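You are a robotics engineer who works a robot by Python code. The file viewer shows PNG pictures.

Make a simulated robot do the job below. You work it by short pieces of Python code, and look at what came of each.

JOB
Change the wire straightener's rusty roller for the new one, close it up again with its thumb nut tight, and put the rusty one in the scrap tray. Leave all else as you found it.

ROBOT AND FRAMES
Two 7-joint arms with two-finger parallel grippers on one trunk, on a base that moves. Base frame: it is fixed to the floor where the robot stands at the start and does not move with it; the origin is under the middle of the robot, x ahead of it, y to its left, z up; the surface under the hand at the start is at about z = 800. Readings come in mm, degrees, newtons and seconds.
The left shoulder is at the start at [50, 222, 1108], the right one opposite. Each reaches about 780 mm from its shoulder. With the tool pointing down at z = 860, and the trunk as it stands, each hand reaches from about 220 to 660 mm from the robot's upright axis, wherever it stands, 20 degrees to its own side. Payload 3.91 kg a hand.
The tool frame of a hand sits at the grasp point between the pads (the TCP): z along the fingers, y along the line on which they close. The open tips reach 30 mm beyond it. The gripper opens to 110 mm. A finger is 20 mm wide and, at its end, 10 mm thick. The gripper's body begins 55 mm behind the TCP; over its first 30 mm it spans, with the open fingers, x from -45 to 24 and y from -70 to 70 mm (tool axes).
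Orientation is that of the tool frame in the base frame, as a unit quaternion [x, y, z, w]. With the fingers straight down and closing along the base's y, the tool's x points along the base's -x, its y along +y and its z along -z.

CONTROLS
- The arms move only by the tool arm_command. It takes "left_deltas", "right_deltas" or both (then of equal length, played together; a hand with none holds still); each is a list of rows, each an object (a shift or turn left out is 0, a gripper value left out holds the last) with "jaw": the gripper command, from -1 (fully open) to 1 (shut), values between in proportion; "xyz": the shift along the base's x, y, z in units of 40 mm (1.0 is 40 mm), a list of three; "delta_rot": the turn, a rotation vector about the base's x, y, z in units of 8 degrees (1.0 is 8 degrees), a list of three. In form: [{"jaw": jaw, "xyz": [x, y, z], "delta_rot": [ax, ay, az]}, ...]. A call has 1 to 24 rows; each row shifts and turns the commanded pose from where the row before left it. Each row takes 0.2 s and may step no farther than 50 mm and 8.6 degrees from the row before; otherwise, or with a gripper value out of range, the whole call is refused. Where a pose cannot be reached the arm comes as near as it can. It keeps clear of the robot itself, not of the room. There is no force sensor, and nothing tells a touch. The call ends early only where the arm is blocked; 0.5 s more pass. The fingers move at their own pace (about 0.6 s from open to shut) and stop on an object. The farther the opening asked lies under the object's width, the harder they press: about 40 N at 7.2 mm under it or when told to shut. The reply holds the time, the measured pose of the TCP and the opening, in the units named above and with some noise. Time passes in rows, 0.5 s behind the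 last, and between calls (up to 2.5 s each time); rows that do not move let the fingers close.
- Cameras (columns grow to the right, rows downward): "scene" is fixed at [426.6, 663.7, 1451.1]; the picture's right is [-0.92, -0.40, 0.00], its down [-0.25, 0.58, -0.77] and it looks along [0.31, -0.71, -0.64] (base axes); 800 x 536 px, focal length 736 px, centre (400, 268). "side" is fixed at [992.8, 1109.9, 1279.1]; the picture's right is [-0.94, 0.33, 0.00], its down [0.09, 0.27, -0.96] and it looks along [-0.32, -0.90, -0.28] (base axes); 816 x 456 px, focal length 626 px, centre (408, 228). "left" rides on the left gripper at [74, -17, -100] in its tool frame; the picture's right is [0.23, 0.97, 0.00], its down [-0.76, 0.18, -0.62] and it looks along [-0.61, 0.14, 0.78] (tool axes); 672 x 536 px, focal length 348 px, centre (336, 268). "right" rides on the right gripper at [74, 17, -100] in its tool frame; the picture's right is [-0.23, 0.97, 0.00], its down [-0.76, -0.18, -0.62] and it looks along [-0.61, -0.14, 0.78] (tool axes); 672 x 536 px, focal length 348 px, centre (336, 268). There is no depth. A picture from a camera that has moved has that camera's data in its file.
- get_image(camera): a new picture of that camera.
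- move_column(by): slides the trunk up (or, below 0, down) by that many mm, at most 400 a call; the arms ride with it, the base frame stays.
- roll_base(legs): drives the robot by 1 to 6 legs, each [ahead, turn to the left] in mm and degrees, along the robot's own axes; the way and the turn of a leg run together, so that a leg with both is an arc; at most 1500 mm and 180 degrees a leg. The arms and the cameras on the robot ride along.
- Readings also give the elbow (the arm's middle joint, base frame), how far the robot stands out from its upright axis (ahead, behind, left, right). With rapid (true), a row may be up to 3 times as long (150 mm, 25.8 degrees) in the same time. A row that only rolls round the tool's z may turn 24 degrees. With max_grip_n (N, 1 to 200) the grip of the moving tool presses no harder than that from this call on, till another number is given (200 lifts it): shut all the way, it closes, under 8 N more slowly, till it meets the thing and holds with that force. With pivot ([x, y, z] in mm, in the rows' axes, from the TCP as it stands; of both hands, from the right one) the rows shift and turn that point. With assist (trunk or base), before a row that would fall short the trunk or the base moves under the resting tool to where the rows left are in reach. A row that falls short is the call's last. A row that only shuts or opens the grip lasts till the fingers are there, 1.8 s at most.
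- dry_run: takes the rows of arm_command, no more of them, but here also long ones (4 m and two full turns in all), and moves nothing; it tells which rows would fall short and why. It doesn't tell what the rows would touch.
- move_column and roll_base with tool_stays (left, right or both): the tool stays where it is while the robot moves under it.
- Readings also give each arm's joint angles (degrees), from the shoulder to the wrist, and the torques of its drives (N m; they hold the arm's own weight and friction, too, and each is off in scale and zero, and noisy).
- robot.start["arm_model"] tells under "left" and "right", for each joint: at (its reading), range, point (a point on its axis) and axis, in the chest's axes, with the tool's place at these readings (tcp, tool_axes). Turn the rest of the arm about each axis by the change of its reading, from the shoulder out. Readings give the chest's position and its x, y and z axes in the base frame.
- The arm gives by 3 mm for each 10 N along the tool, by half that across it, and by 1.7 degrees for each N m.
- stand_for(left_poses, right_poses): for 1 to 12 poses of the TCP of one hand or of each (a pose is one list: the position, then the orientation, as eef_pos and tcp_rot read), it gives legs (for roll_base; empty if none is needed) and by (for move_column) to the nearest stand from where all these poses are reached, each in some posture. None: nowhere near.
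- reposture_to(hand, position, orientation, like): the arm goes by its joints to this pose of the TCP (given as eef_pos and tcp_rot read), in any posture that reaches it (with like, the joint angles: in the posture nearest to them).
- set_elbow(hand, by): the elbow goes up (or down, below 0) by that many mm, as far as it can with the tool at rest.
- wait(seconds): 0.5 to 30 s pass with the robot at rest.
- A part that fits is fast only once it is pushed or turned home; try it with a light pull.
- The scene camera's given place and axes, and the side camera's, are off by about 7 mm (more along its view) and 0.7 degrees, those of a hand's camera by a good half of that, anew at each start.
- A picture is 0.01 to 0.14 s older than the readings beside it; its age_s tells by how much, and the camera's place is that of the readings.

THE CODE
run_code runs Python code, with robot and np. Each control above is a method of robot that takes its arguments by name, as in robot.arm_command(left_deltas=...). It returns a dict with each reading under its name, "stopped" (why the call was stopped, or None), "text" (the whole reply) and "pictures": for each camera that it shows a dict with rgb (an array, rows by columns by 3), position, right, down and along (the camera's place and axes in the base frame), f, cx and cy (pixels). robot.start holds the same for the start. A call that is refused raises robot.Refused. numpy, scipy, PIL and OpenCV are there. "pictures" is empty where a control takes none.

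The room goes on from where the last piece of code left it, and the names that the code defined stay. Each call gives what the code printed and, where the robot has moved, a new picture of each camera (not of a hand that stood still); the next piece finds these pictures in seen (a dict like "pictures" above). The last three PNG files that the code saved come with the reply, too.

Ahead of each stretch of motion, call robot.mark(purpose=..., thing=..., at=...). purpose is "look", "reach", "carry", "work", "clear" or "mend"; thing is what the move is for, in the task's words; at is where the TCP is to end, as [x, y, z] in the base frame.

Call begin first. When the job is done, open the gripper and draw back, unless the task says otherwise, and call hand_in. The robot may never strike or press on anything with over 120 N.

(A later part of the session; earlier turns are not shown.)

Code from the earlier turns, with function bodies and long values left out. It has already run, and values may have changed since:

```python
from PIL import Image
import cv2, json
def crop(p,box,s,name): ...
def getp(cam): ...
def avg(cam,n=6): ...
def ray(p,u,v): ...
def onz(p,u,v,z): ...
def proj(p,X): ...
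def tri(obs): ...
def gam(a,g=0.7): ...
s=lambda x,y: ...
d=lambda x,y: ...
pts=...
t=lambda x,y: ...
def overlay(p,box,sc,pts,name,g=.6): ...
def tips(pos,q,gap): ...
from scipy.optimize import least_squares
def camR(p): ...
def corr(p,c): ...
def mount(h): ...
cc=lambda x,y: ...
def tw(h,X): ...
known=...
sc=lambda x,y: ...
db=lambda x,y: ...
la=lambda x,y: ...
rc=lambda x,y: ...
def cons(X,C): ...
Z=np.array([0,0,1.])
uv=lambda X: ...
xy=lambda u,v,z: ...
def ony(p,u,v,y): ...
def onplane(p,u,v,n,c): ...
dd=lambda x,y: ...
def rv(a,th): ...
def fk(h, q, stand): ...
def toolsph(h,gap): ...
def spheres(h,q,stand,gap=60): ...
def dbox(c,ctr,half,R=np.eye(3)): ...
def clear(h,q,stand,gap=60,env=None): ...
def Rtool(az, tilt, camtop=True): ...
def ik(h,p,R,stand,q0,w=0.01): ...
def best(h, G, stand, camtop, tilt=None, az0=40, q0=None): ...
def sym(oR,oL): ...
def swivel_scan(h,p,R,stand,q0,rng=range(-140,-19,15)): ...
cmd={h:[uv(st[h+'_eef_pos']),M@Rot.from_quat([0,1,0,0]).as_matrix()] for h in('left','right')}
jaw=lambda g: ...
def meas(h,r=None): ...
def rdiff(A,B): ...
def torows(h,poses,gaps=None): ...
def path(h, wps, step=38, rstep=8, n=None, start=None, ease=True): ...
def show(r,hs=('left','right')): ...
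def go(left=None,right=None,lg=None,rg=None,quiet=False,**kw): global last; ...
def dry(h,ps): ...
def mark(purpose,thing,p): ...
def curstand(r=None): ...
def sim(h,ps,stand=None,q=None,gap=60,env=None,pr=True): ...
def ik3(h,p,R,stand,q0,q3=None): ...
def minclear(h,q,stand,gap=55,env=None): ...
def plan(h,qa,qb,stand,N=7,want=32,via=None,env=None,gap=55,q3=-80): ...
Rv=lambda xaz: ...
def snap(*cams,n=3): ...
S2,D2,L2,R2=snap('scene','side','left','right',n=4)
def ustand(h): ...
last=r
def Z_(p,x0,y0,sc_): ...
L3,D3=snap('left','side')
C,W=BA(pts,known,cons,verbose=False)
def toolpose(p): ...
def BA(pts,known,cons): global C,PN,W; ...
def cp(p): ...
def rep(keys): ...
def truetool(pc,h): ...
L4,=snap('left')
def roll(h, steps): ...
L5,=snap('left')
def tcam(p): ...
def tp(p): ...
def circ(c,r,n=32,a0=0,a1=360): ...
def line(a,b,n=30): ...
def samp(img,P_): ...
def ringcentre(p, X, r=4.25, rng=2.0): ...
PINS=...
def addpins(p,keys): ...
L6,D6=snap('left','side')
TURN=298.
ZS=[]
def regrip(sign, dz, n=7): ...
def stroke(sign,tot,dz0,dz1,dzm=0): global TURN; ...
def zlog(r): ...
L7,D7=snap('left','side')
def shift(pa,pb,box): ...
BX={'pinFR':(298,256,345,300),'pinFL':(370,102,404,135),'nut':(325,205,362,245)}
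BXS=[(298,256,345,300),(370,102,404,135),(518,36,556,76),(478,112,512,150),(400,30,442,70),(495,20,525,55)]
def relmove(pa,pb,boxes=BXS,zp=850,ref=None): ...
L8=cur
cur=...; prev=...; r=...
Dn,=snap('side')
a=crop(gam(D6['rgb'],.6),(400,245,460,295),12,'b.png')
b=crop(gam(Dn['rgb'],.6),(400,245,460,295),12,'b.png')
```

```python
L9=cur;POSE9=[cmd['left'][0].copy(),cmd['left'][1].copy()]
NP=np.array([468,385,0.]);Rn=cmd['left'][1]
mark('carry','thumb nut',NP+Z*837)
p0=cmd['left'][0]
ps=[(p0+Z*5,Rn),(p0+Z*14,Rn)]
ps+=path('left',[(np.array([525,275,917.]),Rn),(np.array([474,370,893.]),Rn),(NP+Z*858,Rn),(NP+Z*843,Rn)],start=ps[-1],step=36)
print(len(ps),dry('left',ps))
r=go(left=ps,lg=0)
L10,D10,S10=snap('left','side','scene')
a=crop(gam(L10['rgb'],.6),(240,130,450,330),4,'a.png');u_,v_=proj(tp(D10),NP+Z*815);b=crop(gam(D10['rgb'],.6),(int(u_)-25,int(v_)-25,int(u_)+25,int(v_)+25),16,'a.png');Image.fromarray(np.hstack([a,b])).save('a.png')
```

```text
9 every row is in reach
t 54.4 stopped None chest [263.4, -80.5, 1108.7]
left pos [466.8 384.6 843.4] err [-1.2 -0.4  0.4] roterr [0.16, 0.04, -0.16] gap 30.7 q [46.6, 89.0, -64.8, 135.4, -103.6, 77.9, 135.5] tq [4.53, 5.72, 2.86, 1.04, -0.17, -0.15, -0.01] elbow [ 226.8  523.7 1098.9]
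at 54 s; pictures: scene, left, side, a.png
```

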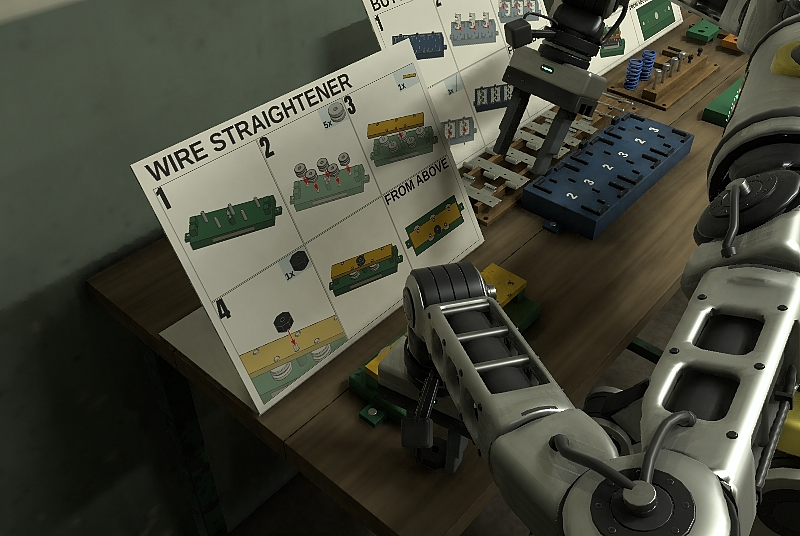

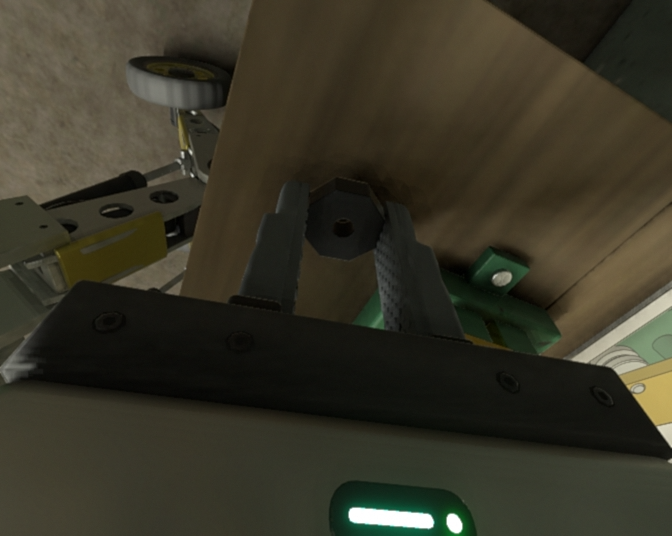

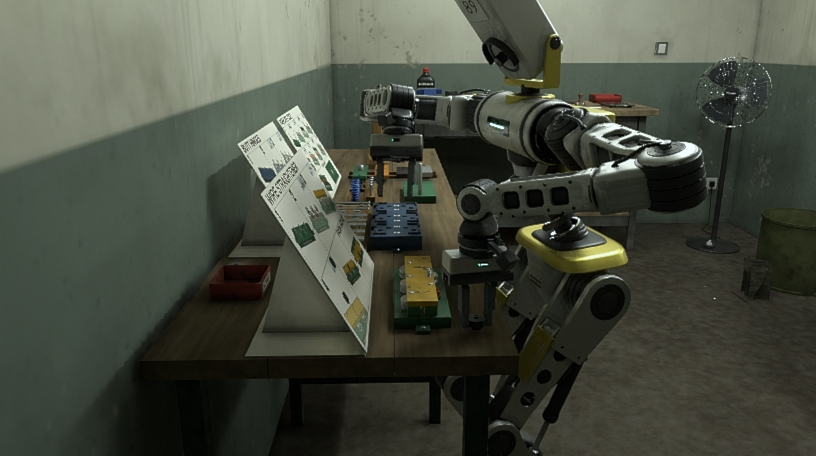

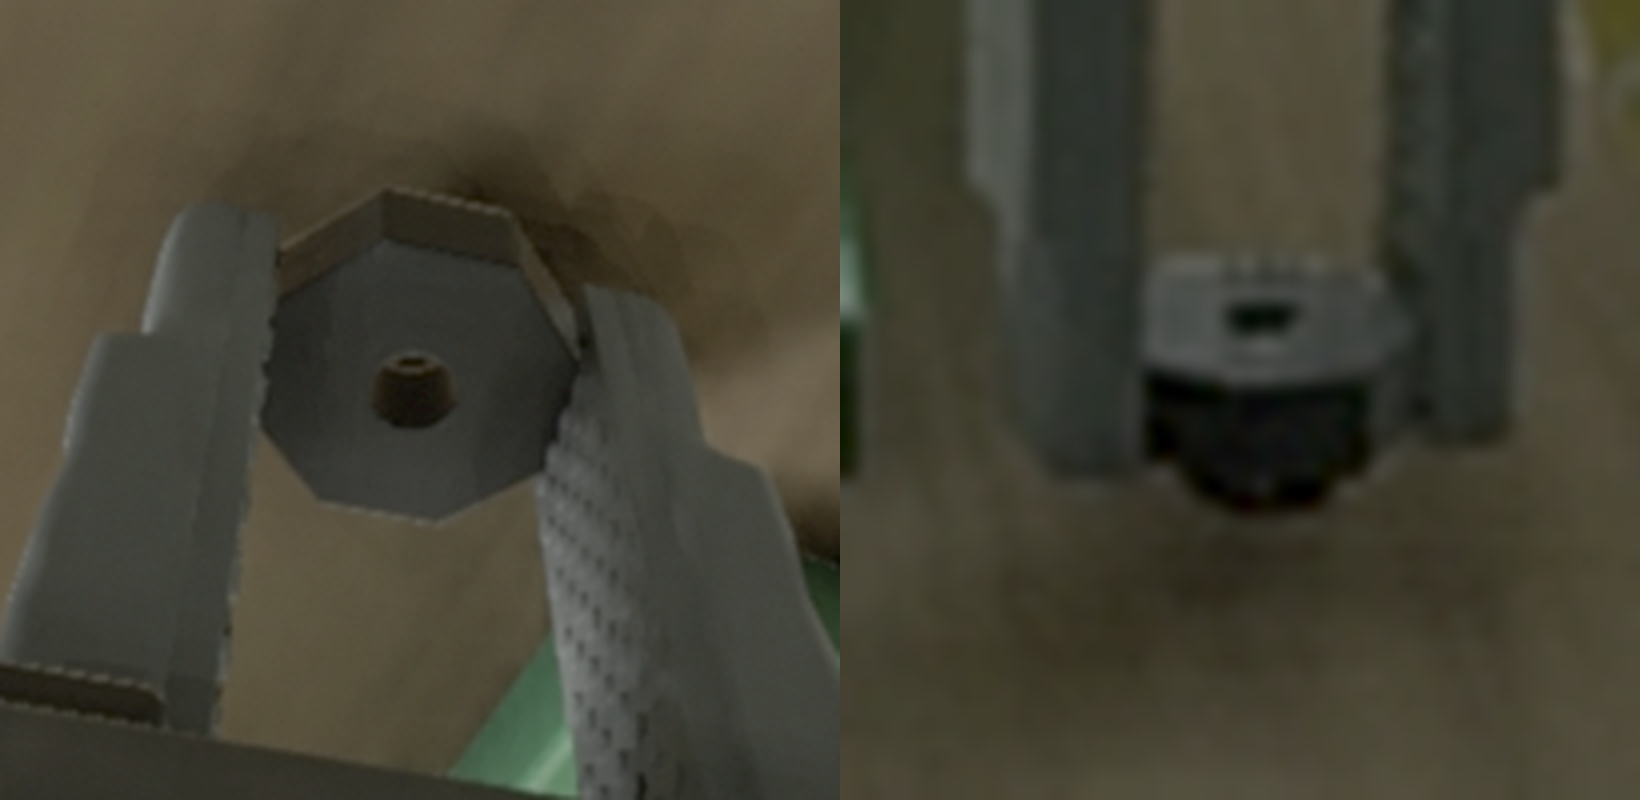

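```python
ps=[(NP+Z*838.5,Rn),(NP+Z*836.8,Rn),(NP+Z*836.8,Rn)]
r=go(left=ps,lg=[0,0,44])
L11,D11=snap('left','side');print(shift(L10,L11,BX['nut']))
CV=np.array([559.3,246.0,0]);Rc_=Rv(90)
mark('reach','cover of the wire straightener',CV+Z*871.5)
ps=path('left',[(NP+Z*868,Rn),(np.array([490,350,905.]),Rv(98)),(CV+[-4,10,906],Rv(91)),(CV+Z*897,Rc_)],step=36)
print(len(ps),dry('left',ps))
r=go(left=ps,lg=[44,44]+[68]*(len(ps)-2))
L12,D12,S12=snap('left','side','scene')
crop(gam(L12['rgb'],.7),(200,0,520,320),4,'a.png')
crop(gam(D12['rgb'],.6),(385,240,505,345),9,'b.png')
```

```text
t 55.3 stopped None chest [263.3, -80.5, 1108.7]
left pos [466.5 384.5 836.3] err [-1.5 -0.5 -0.5] roterr [0.16, 0.04, -0.16] gap 43.7 q [45.8, 88.7, -65.4, 135.2, -104.8, 77.0, 135.8] tq [4.71, 5.7, 2.84, 0.94, 0.0, -0.06, 0.02] elbow [ 225.8  525.4 1098.2]
[-0.1 -2.3  0.9]
7 every row is in reach
t 57.2 stopped None chest [262.6, -80.0, 1109.3]
left pos [560.2 245.5 898. ] err [ 0.9 -0.5  1. ] roterr [-0.03, 0.16, -0.03] gap 67.6 q [63.7, 49.1, -65.6, 129.1, -100.8, 103.5, 151.5] tq [9.94, 2.31, 3.35, 0.62, -0.09, -0.11, -0.07] elbow [ 405.5  482.9 1018.9]
at 57 s; pictures: scene, left, side, a.png, b.png
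```

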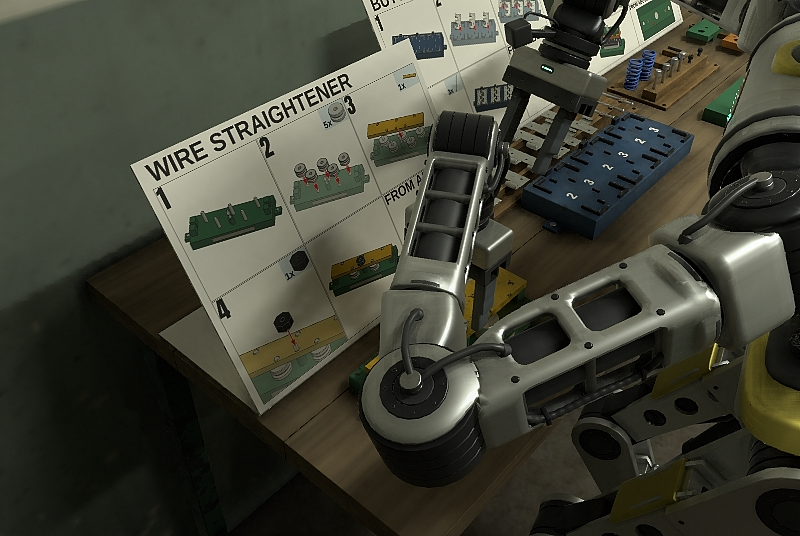

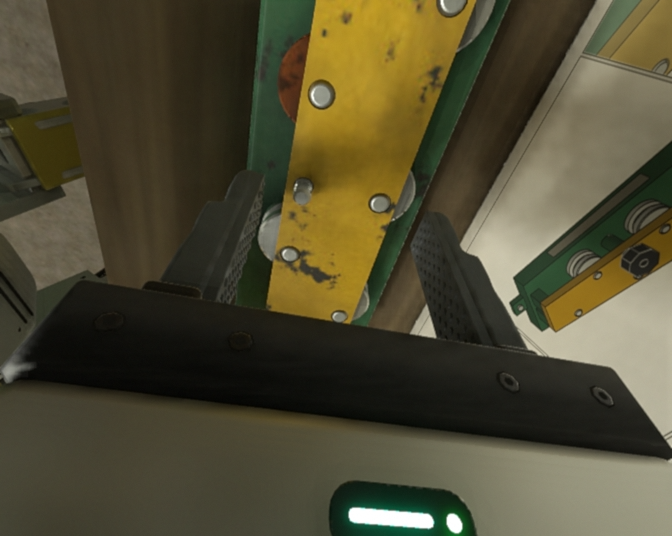

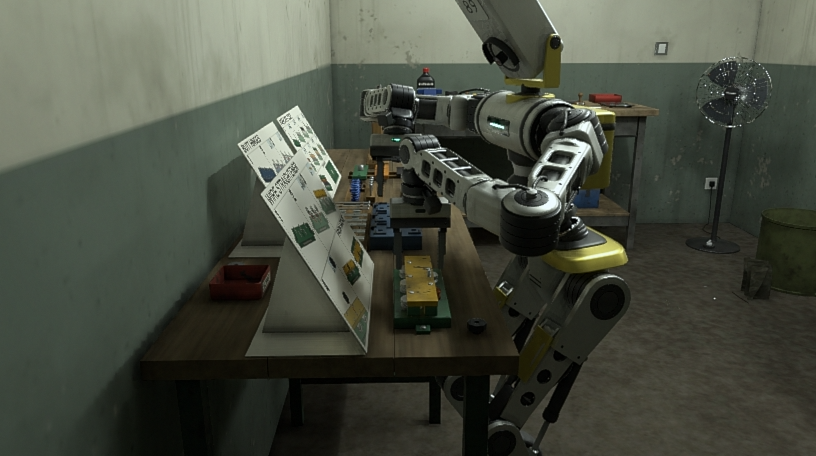

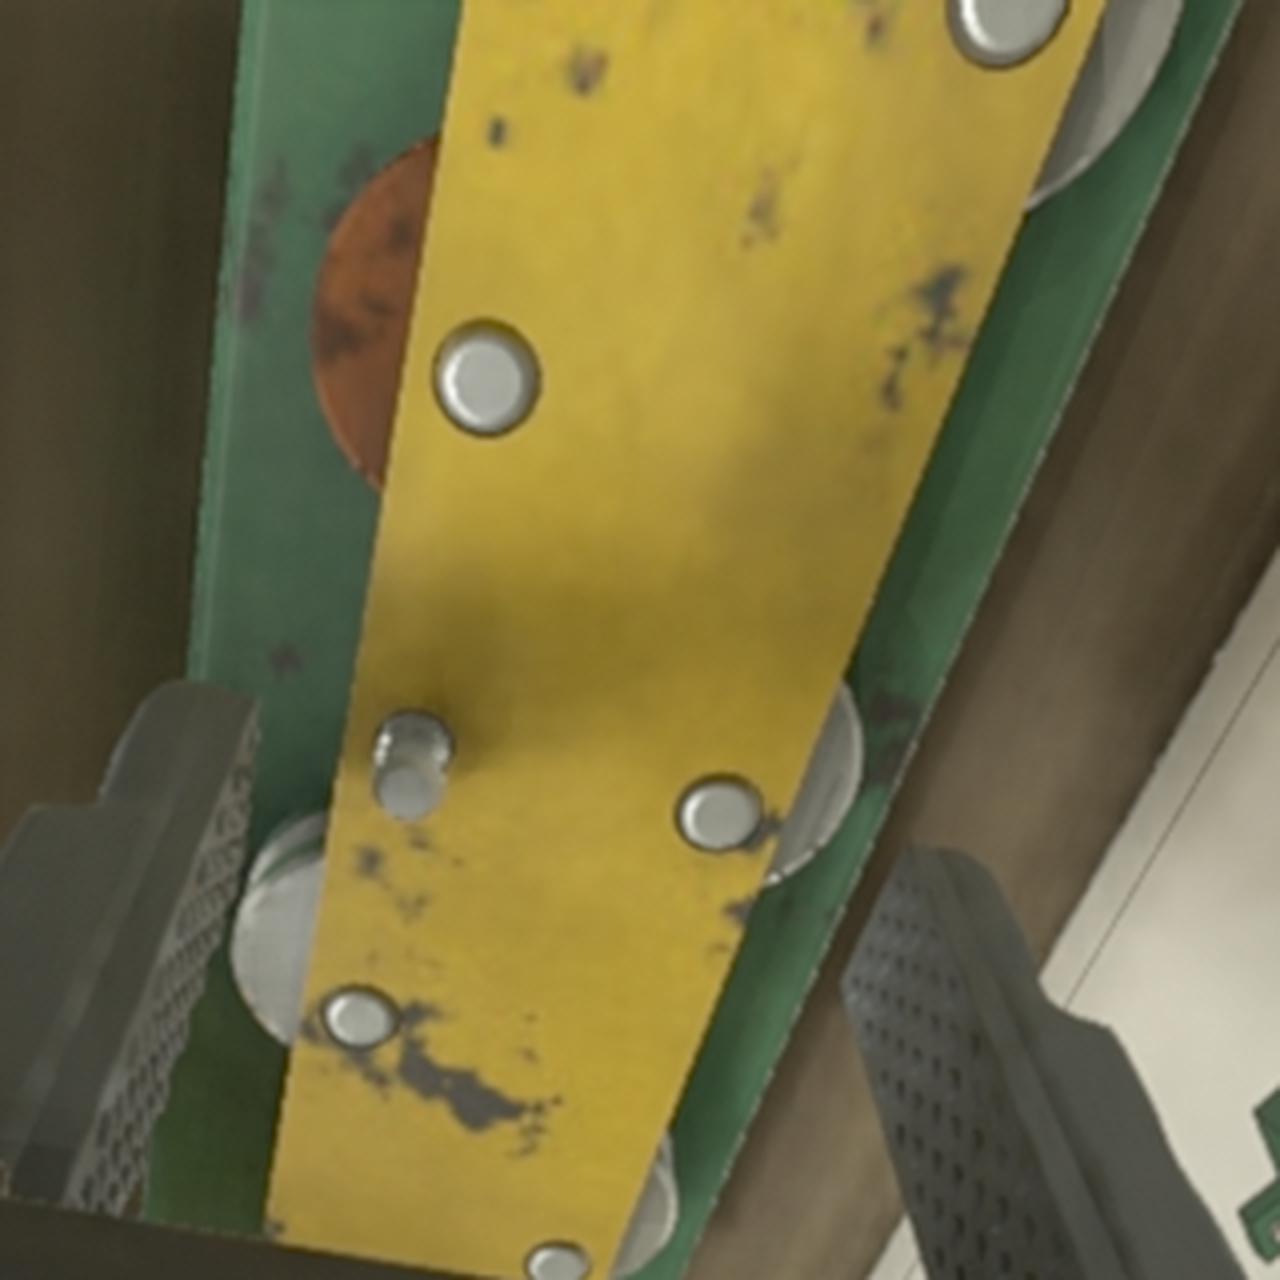

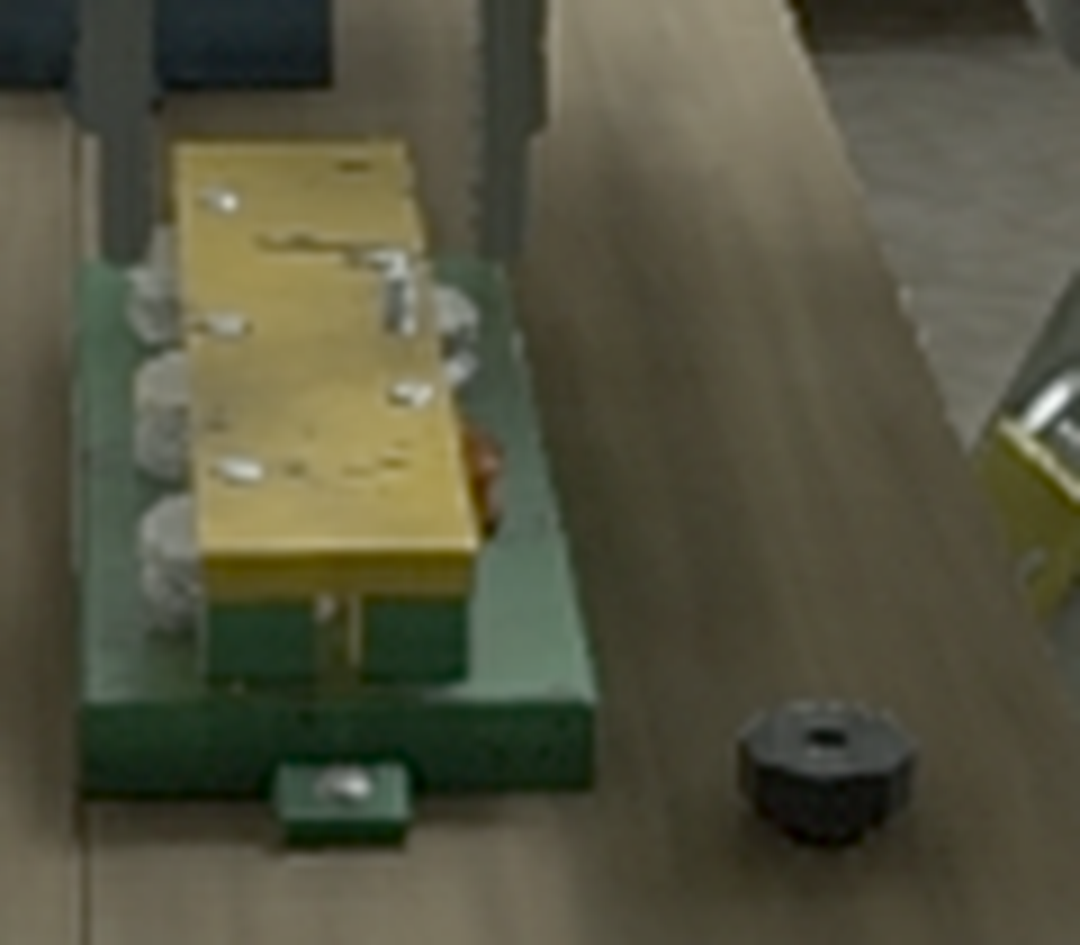

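```python
def setobs(k,o): pts[k]=[q for q in pts.get(k,[]) if q[0] is not o[0]]+[o]
for p,x0,y0,s_,dct in((L2,60,0,6,{'pinBR':(509,408),'pinFR':(978,220)}),(L2,240,30,6,{'pinBM':(169,574),'pinFL':(630,415),'pinBL':(789,858)}),
  (L3,180,0,4,{'pinBR':(110,989),'pinBM':(671,968),'pinFL':(985,707),'pinBL':(1244,943)}),
  (L4,180,60,4,{'pinBR':(46,866),'pinBM':(661,841),'pinFL':(1009,561),'pinBL':(1295,809),'pinFR':(293,599)}),
  (L5,140,30,3.3,{'pinBL':(54,656),'pinBM':(501,339),'pinFR':(942,417)}),
  (L6,140,30,3.3,{'pinBL':(1314,87),'pinFL':(816,293),'pinFR':(558,783)}),
  (L12,200,0,4,{'pinFL':(486,378),'pinBM':(719,814),'pinFR':(360,1016),'pinBR':(557,1264),'studtop':(409,791),'studhole':(413,745)})):
    for k,(x,y) in dct.items(): setobs(k,Z_(p,x0,y0,s_)(x,y,.3))
for k in('cBL','cFL','cFR'): pts[k]=[o for o in pts[k] if o[0] is not L4 and o[0] is not L5]
D12['cam']='side';setobs('studtop',Z_(D12,385,240,9)(396,260,.6));del pts['studhole']
cons0=cons
def cons(X,C):
    r_=cons0(X,C);g=lambda k:X[k]
    r_+=list((g('pinBL')+g('pinBR')-2*g('pinBM'))/.1)+list(((g('pinBL')-g('pinBM'))-(g('pinFL')-g('pinFR')))/.1)
    r_+=list((g('studtop')-(g('pinFL')+g('pinFR'))/2)[:2]/.1)+list((g('nut')-g('studtop'))[:2]/.2)
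    r_.append((g('pinBM')-g('studtop'))[:2]@(g('pinBL')-g('pinBR'))[:2]/160/.1)
    return r_
BA(pts,known,cons);rep(list(PINS)+['nut','studtop','cBL','cFL','cBR','cFR','tFL','baseFLbot','baseFLtop'])
p,R=truetool(cp(L12),'left');print(p,rdiff(R,cmd['left'][1]).round(2).tolist())
q=tp(L12);a_=Z_(L12,200,0,4)
for x,y in[(463,10),(403,378),(343,745),(268,1215),(1100,20),(985,320),(850,680),(612,1270)]: print(onz(q,*a_(x,y)[1:3],uv(W['pinBM'])[2]).round(2).tolist())
print(uv(W['pinBL'])-uv(W['pinBR']))
```

```text
scene [8.39, -4.07, -0.1, -0.51, 0.33, -0.37]
side [-5.08, 2.22, -1.13, 0.03, -0.11, 0.11]
left [-3.37, 1.76, 0.66, -0.01, 0.22, -0.33]
right [0.74, -1.93, 9.31, -0.05, 0.04, -0.07]
pinBL [577.37, 324.11, 850.34] [[0.4, 0.0], [-0.2, 0.0], [-0.1, 0.2], [0.2, 0.2], [-0.0, 0.1], [0.0, -0.2], [0.0, 0.1]]
pinBM [577.38, 244.57, 850.33] [[0.6, 0.2], [0.1, 0.3], [-0.2, -0.0], [-0.0, -0.2], [-0.2, -0.1], [0.1, -0.6], [-0.0, 0.4], [0.0, -0.2]]
pinBR [577.26, 165.04, 850.27] [[0.2, 0.3], [-0.5, 0.0], [-0.3, -0.0], [-0.3, 0.2], [-0.1, 0.1], [0.0, 0.3], [0.1, 0.1], [0.2, 0.1]]
pinFL [540.54, 284.39, 850.34] [[0.1, -0.0], [-0.4, 0.1], [-0.1, 0.0], [0.0, -0.3], [0.1, 0.1], [0.1, 0.1], [0.0, 0.0]]
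pinFR [540.55, 204.85, 850.35] [[0.1, 0.2], [-0.4, 0.6], [-0.0, -0.5], [0.2, -0.1], [-0.1, 0.1], [-0.0, -0.2], [-0.2, -0.2], [0.2, 0.0]]
nut [540.62, 244.78, 869.18] [[0.1, -0.2], [-0.2, 0.1], [0.1, 0.1], [-0.2, -0.0], [-0.1, -0.0]]
studtop [540.64, 244.64, 861.75] [[-0.5, 0.0], [0.4, 1.5]]
cBL [585.59, 364.61, 850.03] [[-0.6, -0.2], [0.0, 0.3], [-0.0, -0.2]]
cFL [532.3, 364.15, 849.95] [[-0.2, -0.2], [0.1, 0.3], [0.0, -0.1]]
cBR [585.54, 125.27, 849.92] [[-0.5, 0.0], [-0.0, 0.0], [0.1, 0.6], [0.1, -0.1], [-0.0, 0.1]]
cFR [532.35, 125.52, 849.84] [[0.5, -0.4], [0.3, -0.1], [0.5, 0.1], [0.1, -0.0]]
tFL [410.8, 468.22, 799.06] [[0.2, -0.4], [0.0, 0.3]]
baseFLbot [509.86, 367.5, 800.84] [[-0.1, 0.3], [0.1, -0.2], [-0.2, -0.1]]
baseFLtop [510.1, 367.35, 819.6] [[0.1, -0.0], [-0.2, 0.1], [0.1, 0.1]]
[[-0.5, -1.0], [1.0, 1.6], [0.4, -1.0], [-0.6, 0.8], [0.3, -0.1], [-0.0, 1.1], [0.7, -0.6], [-0.0, 0.8], [0.4, -0.9], [0.1, -2.6], [0.1, -0.1], [0.4, -0.2], [-0.1, 0.2], [0.8, 0.2], [-0.6, -0.2], [0.3, -0.5], [1.1, 0.9], [-1.7, -0.8], [2.1, -0.3], [-1.5, -1.3], [-1.5, 1.1]]
[558.9 245.2 898.7] [-0.01, 0.03, 0.11]
[532.65, 311.93, 850.33]
[532.63, 282.48, 850.33]
[532.58, 242.7, 850.33]
[532.76, 165.18, 850.33]
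[585.6, 324.03, 850.33]
[585.81, 300.56, 850.33]
[586.46, 263.78, 850.33]
[585.67, 165.87, 850.33]
[  0.1 159.1   0.1]
at 57 s; pictures: none, as the robot has not moved
```

```python
CV=np.array([559.5,245.5,0]);Rc_=Rv(89.95)
ps=[(CV+Z*882,Rc_),(CV+Z*873,Rc_),(CV+Z*870.7,Rc_),(CV+Z*870.7,Rc_)]
r=go(left=ps,lg=[66,66,66,0])
L13,D13=snap('left','side',n=5);rd13=dict(last);POSE13=[cmd['left'][0].copy(),cmd['left'][1].copy()]
crop(gam(L13['rgb'],.7),(200,0,560,340),3.6,'a.png')
crop(gam(D13['rgb'],.6),(385,240,505,345),9,'b.png')
```

```text
t 58.9 stopped None chest [262.7, -80.0, 1109.3]
left pos [557.8 246.7 870.7] err [-1.7  1.2  0. ] roterr [-0.03, 0.16, 0.02] gap 53.1 q [60.4, 49.4, -67.9, 128.3, -105.5, 100.5, 150.2] tq [10.32, 2.06, 2.94, 0.93, 0.11, 0.01, 0.01] elbow [ 402.5  482.2 1013.5]
at 59 s; pictures: scene, left, side, a.png, b.png
```

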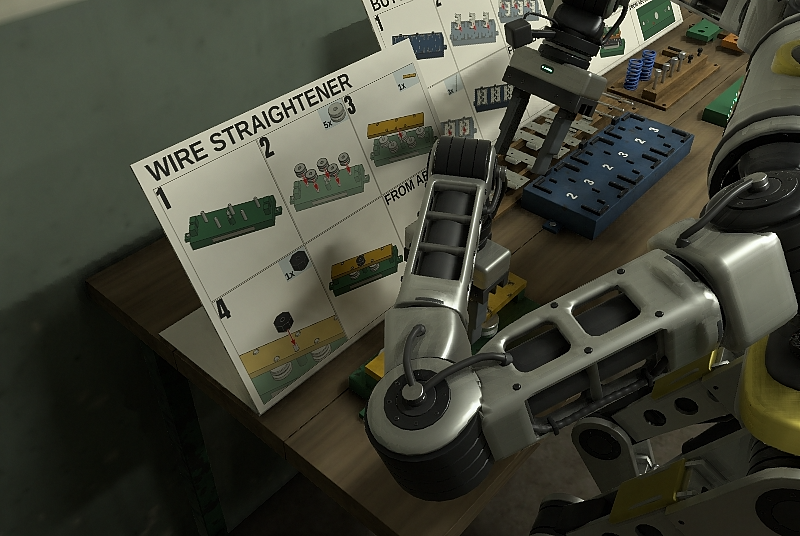

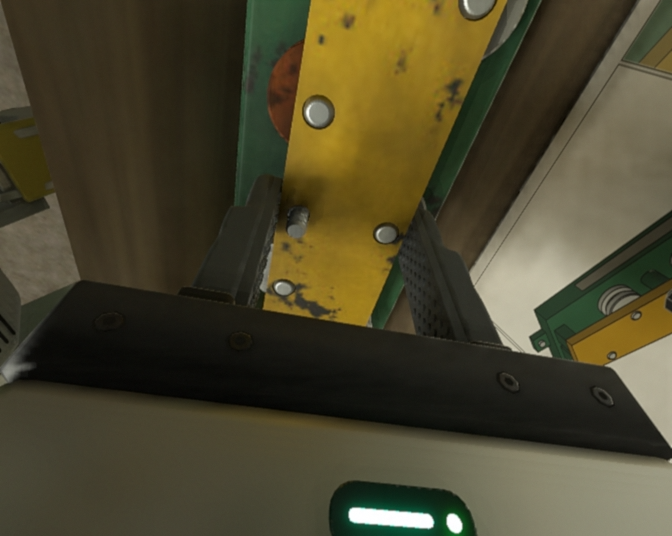

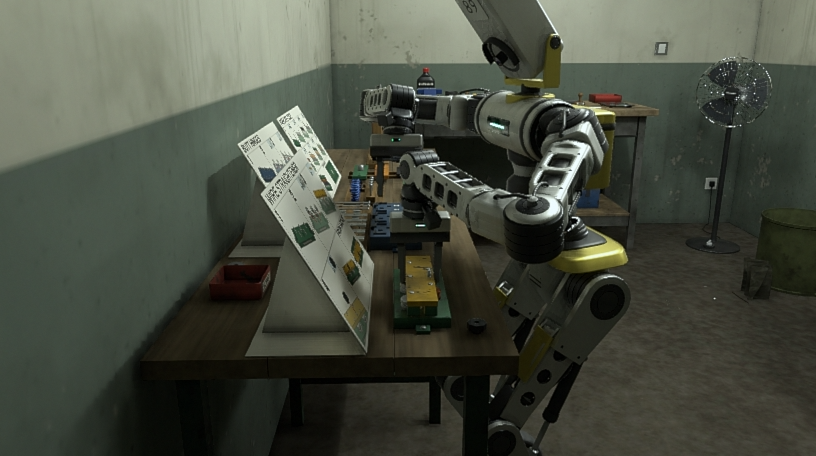

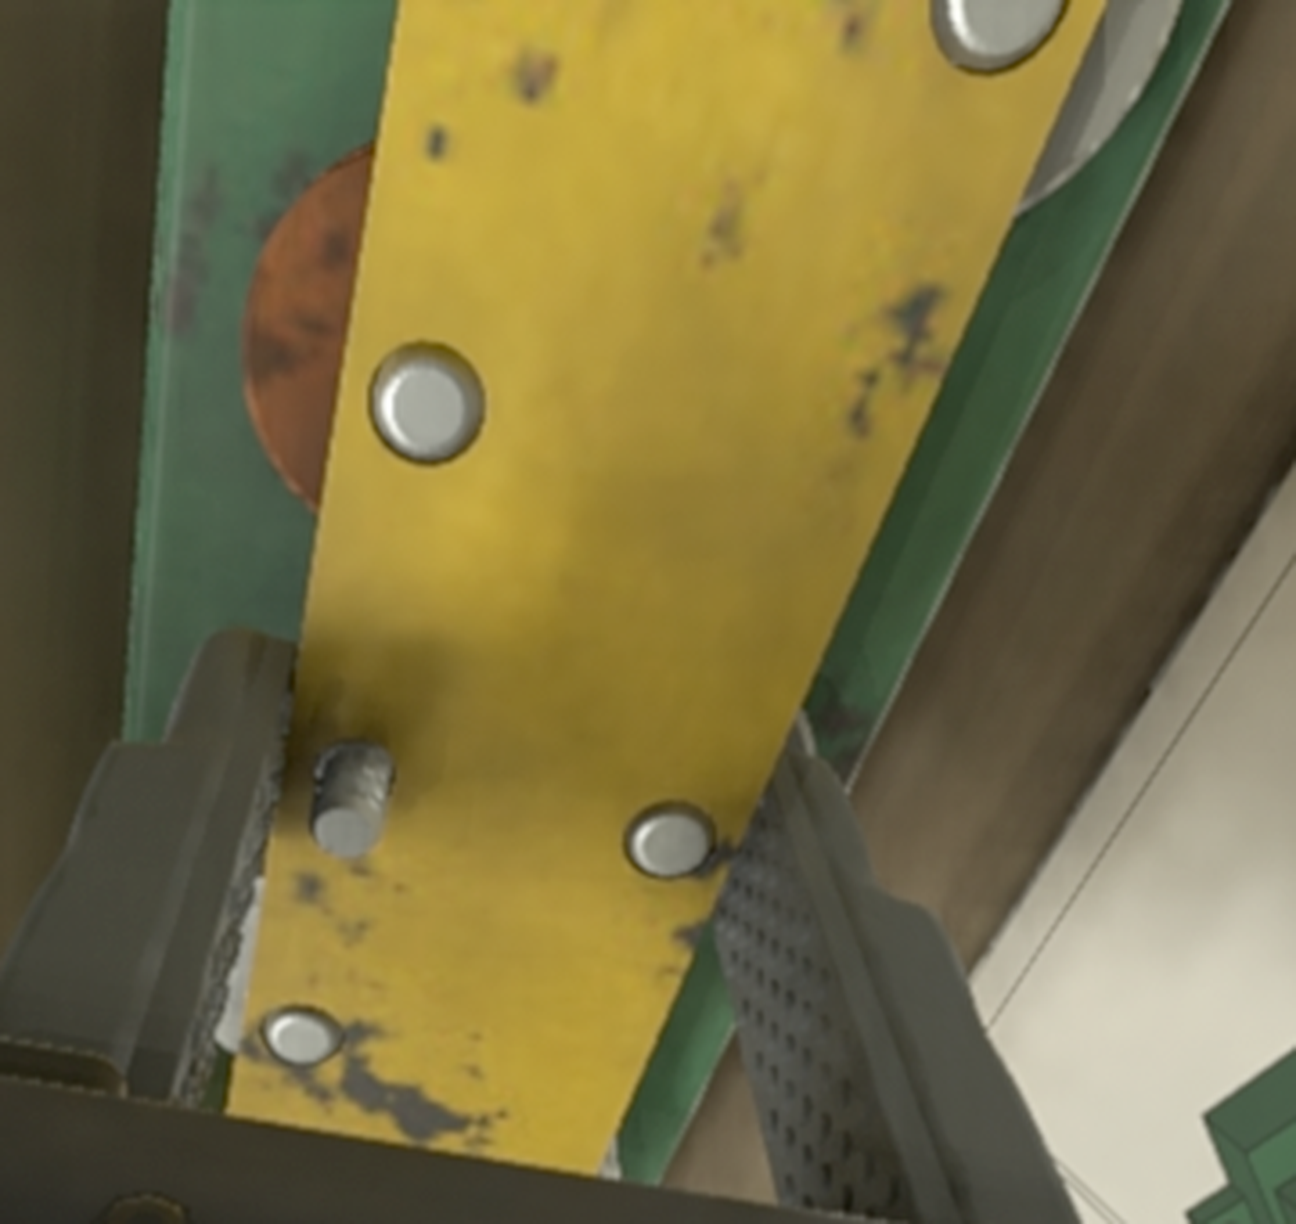

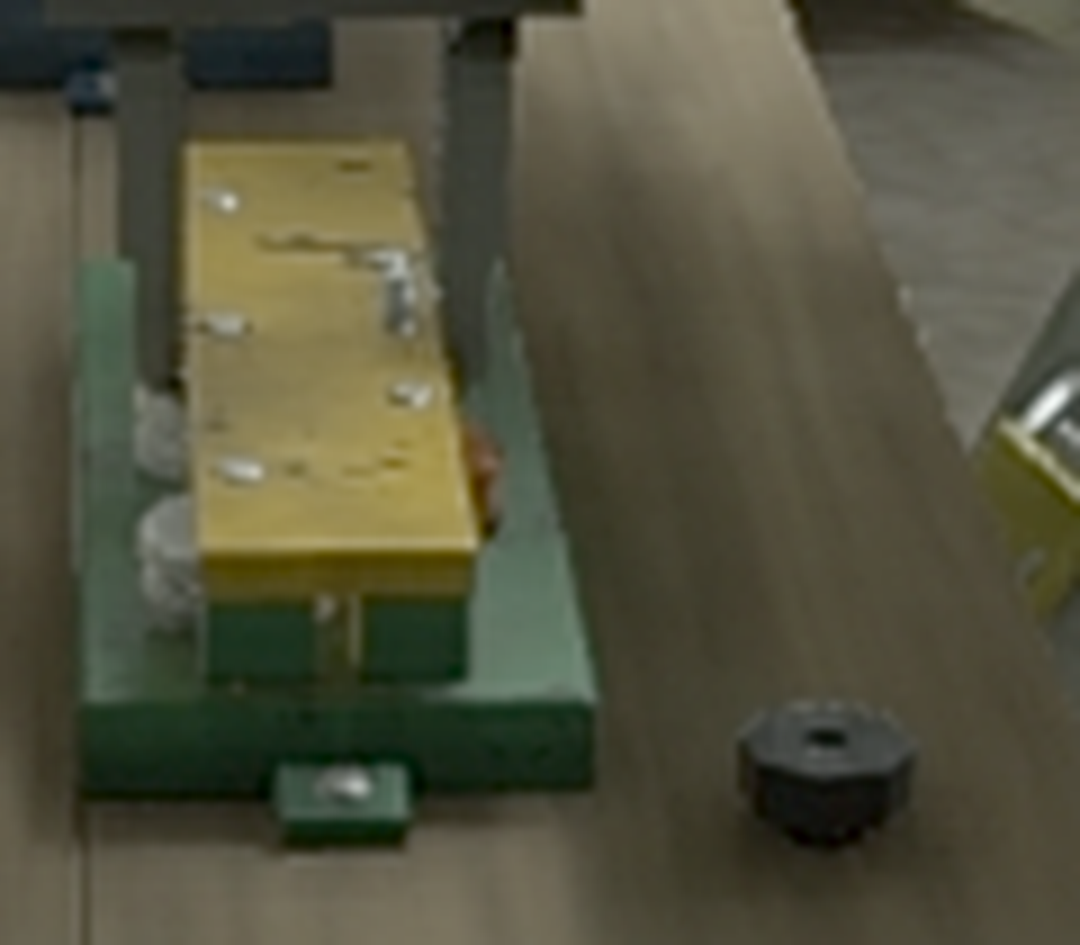

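```python
HOLD=np.array([525,520,925.])
mark('carry','cover of the wire straightener',HOLD)
ps=[(CV+Z*(870.7+dz),Rc_) for dz in(3,8,14,21,27)]
r=go(left=ps,lg=0)
L14,D14=snap('left','side',n=5);rd14=dict(last);POSE14=[cmd['left'][0].copy(),cmd['left'][1].copy()]
CB={'spot1':(312,8,362,50),'spot2':(432,72,468,124),'spot3':(298,295,338,318),'spot4':(280,238,306,266)}
CB['spot1']=(312,15,362,50)
print({k:shift(L13,L14,b).tolist() for k,b in CB.items()})
crop(gam(L14['rgb'],.7),(200,0,560,340),3.6,'a.png')
crop(gam(D14['rgb'],.6),(385,230,505,345),9,'b.png')
```

```text
t 60.2 stopped None chest [262.8, -80.0, 1109.3]
left pos [558.4 245.3 898.6] err [-1.1 -0.2  0.9] roterr [-0.03, 0.16, 0.02] gap 53.1 q [63.5, 48.9, -65.3, 129.1, -100.8, 103.7, 151.6] tq [11.68, 1.84, 4.15, 0.78, 0.1, 0.03, 0.01] elbow [ 406.7  482.6 1022. ]
{'spot1': [0.02, 0.04, 1.0], 'spot2': [0.27, 0.22, 0.99], 'spot3': [0.05, -0.02, 1.0], 'spot4': [-0.03, 0.1, 0.97]}
at 60 s; pictures: scene, left, side, a.png, b.png
```

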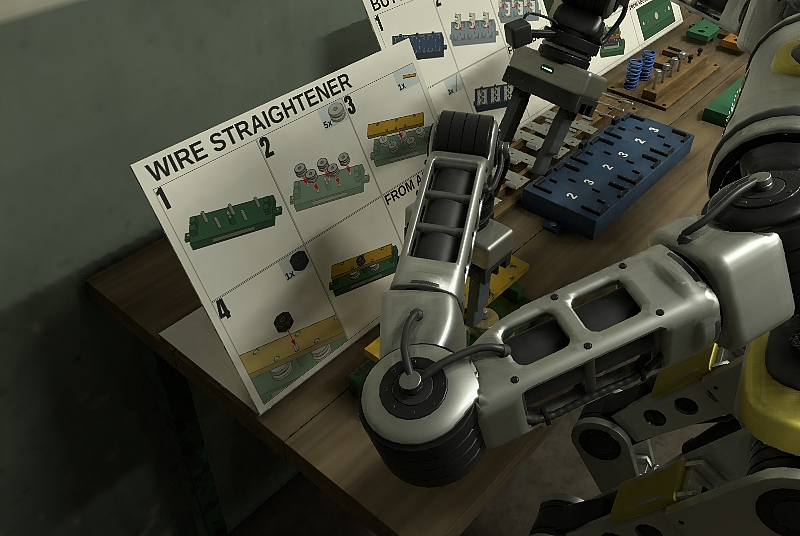

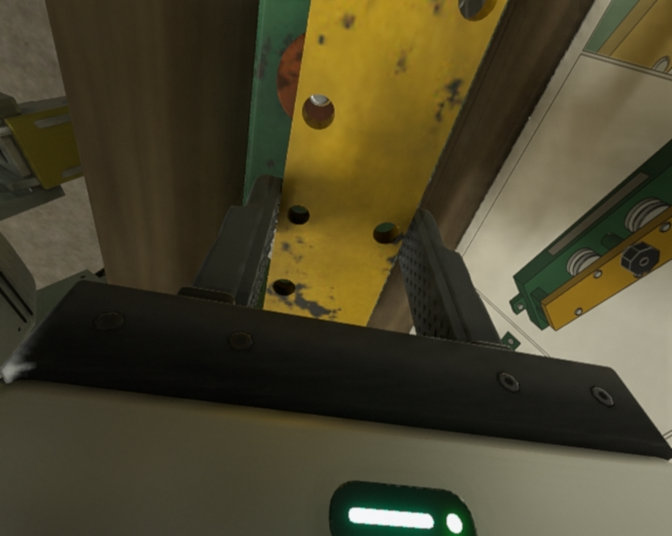

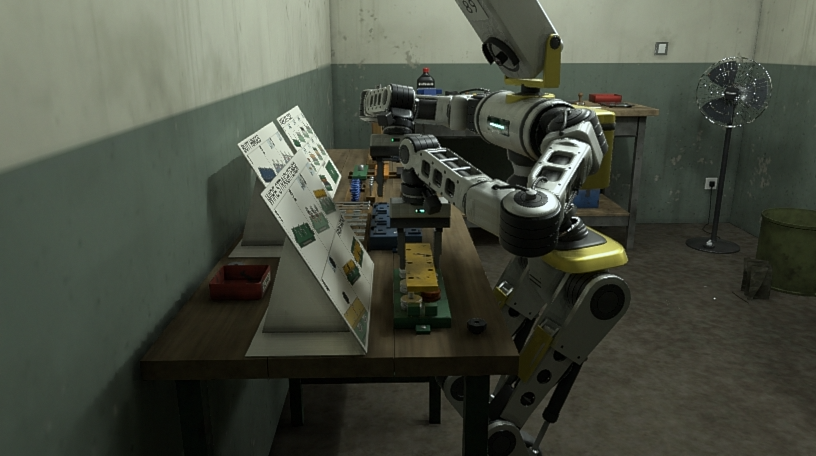

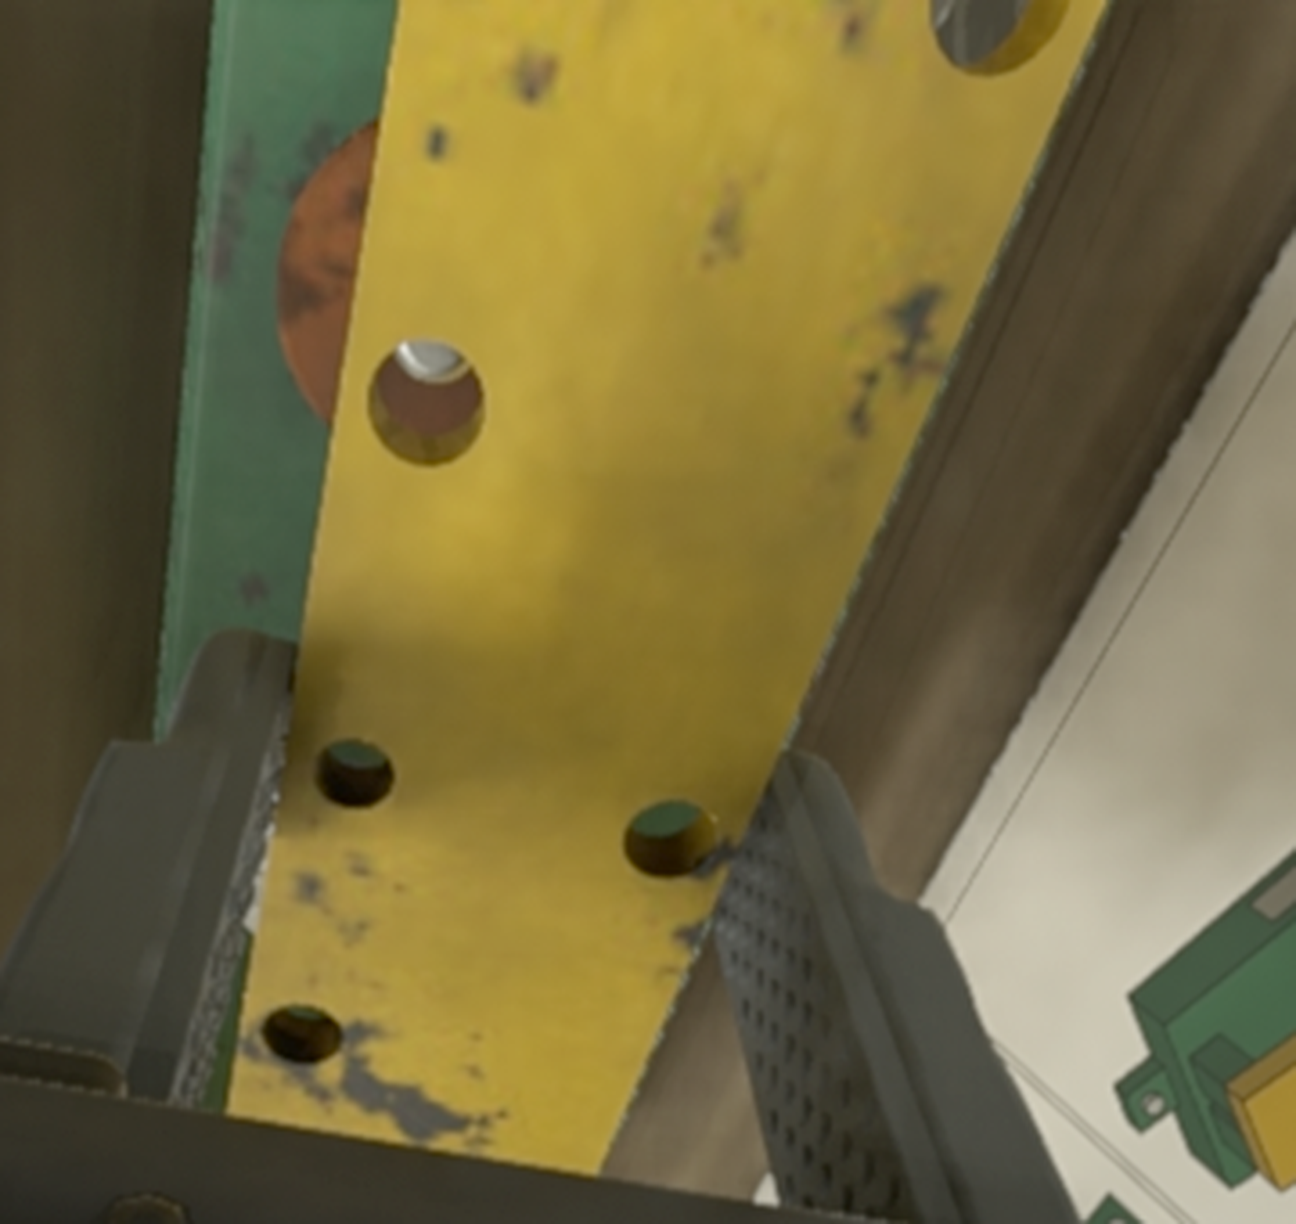

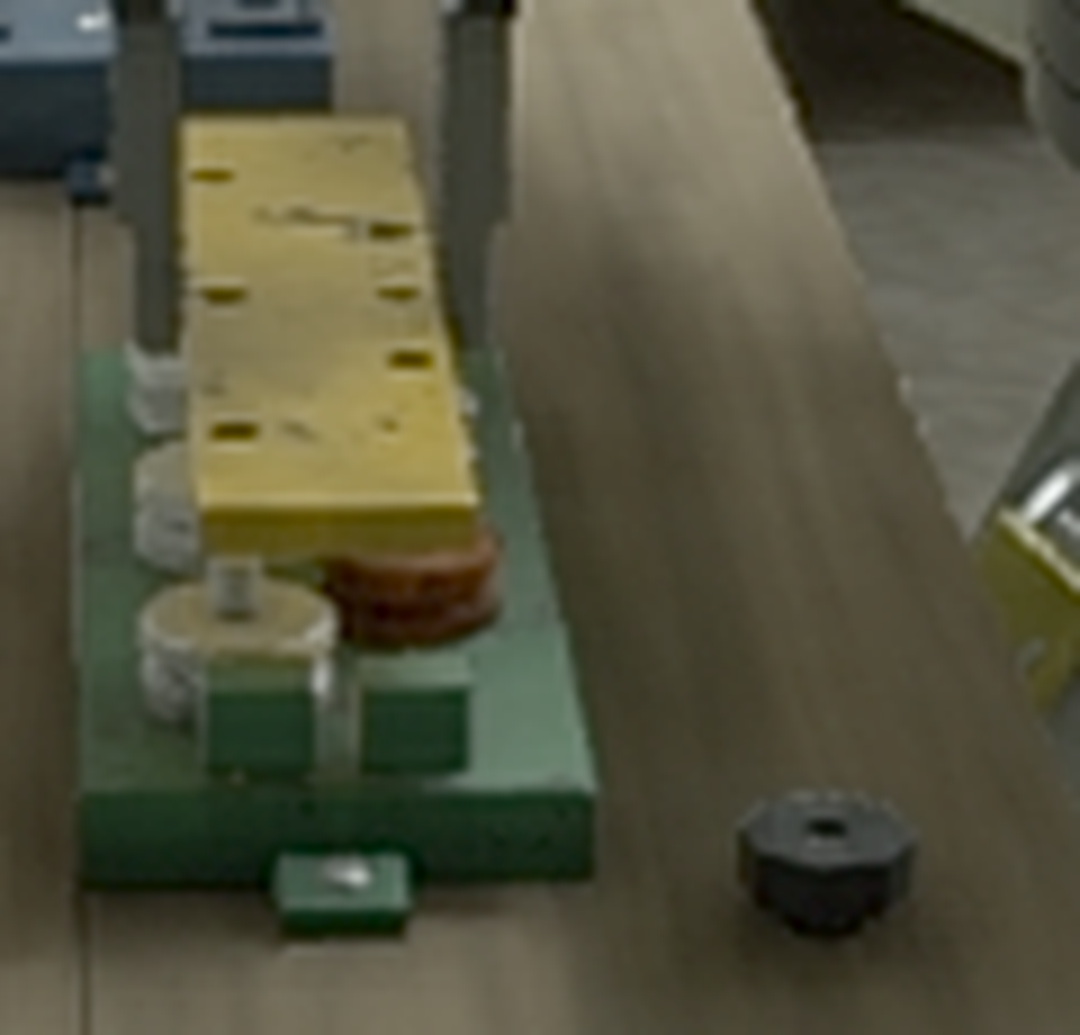

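```python
HOLD=np.array([440,460,920.])
mark('carry','cover of the wire straightener',HOLD)
pl=path('left',[(CV+[-2,6,912],Rc_),(np.array([510,380,920.]),Rc_),(HOLD,Rc_)],step=30)
PIN=np.array([540.55,284.4,0]);TILT=30;R90=Rtool(90,TILT)
def tcp_for(c,zb,R,fwd=5.3,up=7.):
    hd=R[:,2]*[1,1,0];hd/=np.linalg.norm(hd);return np.array([c[0],c[1],zb+up])+hd*fwd-30*R[:,2]
GR=tcp_for(PIN,820,R90);print(GR)
pr=path('right',[(np.array([560,190,945.]),R90),(GR+[0,-8,62],R90),(GR+Z*42,R90)],step=34)
print(len(pl),len(pr),dry('left',pl),dry('right',pr))
n=max(len(pl),len(pr)+4)
pl2=pl+[pl[-1]]*(n-len(pl));pr2=[tuple(cmd['right'])]*(n-len(pr))+pr
for a,b in zip(pl2,pr2): print(a[0],b[0])
_=sim('right',pr[::2]+pr[-1:])
```

```text
[540.5 274.7 853. ]
10 9 every row is in reach right hand would fall short: row 6, 7, 8, 9 (row 6: the arm would meet the other arm; short by 33.0 mm and 0.0 degrees; the last pose is in reach with the trunk moved by -250.0 mm; with assist the robot looks for a place from which the rows are in reach)
[557.7 250.9 911.7] [602.1  48.9 990.7]
[551.6 269.9 915.4] [602.1  48.9 990.7]
[543.1 297.  917.7] [602.1  48.9 990.7]
[532.5 327.9 919.2] [602.1  48.9 990.7]
[520.5 358.4 919.9] [597.3  63.9 986.4]
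[507.4 384.6 920. ] [587.9  93.8 977.4]
[491.6 407.7 920. ] [578.9 123.6 967.9]
[472.6 429.5 920. ] [570.2 153.3 957.9]
[451.3 450.2 920. ] [561.9 183.  947.5]
[440. 460. 920.] [552.9 214.7 937.6]
[440. 460. 920.] [543.8 247.3 927.4]
[440. 460. 920.] [540.5 269.1 911.3]
[440. 460. 920.] [540.5 274.7 895. ]
[597.3  63.9 986.4] [ 91.  37. -81. 131. -94.  72.  24.] e 0.0 sign1 96 elbow [ 655. -302. 1117.]
[578.9 123.6 967.9] [  89.   25.  -84.  125. -101.   70.   28.] e 0.0 sign1 102 elbow [ 671. -238. 1107.]
[561.9 183.  947.5] [  87.   13.  -87.  116. -106.   67.   29.] e 0.0 sign1 107 elbow [ 672. -178. 1095.]
[543.8 247.3 927.4] [  85.    0.  -89.  104. -109.   65.   31.] e 0.0 sign1 113 elbow [ 659. -112. 1084.]
[540.5 274.7 895. ] [  82.   -5.  -93.   97. -113.   62.   30.] e 0.0 table 83 elbow [ 648.  -88. 1067.]
[540.5 274.7 895. ] [  82.   -5.  -93.   97. -113.   62.   30.] e 0.0 table 83 elbow [ 648.  -88. 1067.]
at 60 s; pictures: scene, side
```

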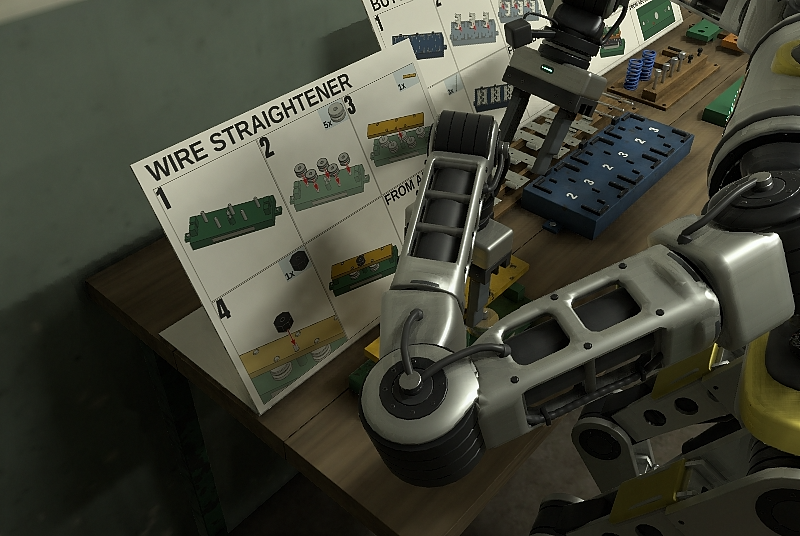

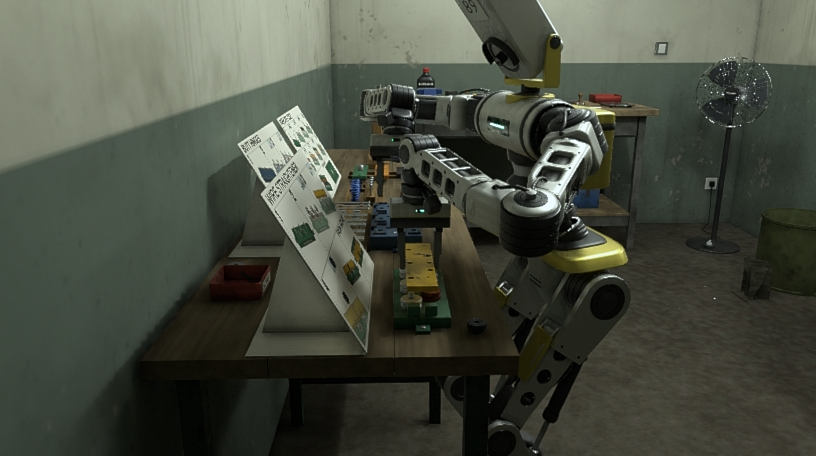

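```python
r=go(left=pl,lg=0)
L15,D15,S15=snap('left','side','scene')
print({k:shift(L13,L15,b).tolist() for k,b in CB.items()})
tx=dry('right',pr);print(tx)
if tx.startswith('every'):
    mark('reach','rusty roller',GR)
    r=go(right=pr,rg=48)
    R16,D16,S16=snap('right','side','scene',n=4);rd16=dict(last)
    crop(gam(R16['rgb'],.6),(170,30,510,340),4,'a.png')
crop(gam(D15['rgb'],.6),(385,240,465,340),10,'b.png')
```

```text
t 62.7 stopped None chest [262.9, -79.9, 1108.9]
left pos [438.5 461.4 921.5] err [-1.5  1.4  1.5] roterr [-0.19, 0.13, 0.02] gap 53.1 q [61.1, 105.2, -65.1, 130.1, -86.2, 83.0, 102.7] tq [3.41, 5.11, 3.94, -0.16, -0.17, -0.16, 0.04] elbow [ 153.3  503.8 1142.3]
{'spot1': [-0.05, -0.04, 0.91], 'spot2': [-0.04, -0.06, 1.0], 'spot3': [-0.02, -0.03, 1.0], 'spot4': [-0.17, 0.11, 0.93]}
every row is in reach
t 64.9 stopped None chest [262.8, -79.9, 1109.5]
right pos [540.3 275.8 894.9] err [-0.3  1.1 -0.1] roterr [-0.36, -0.1, -0.42] gap 47.8 q [82.4, -5.4, -93.1, 96.9, -112.3, 62.4, 30.2] tq [10.49, -1.35, 6.32, 0.27, -0.34, -0.5, 0.11] elbow [ 650.8  -86.4 1071.8]
at 65 s; pictures: scene, right, left, side, a.png, b.png
```

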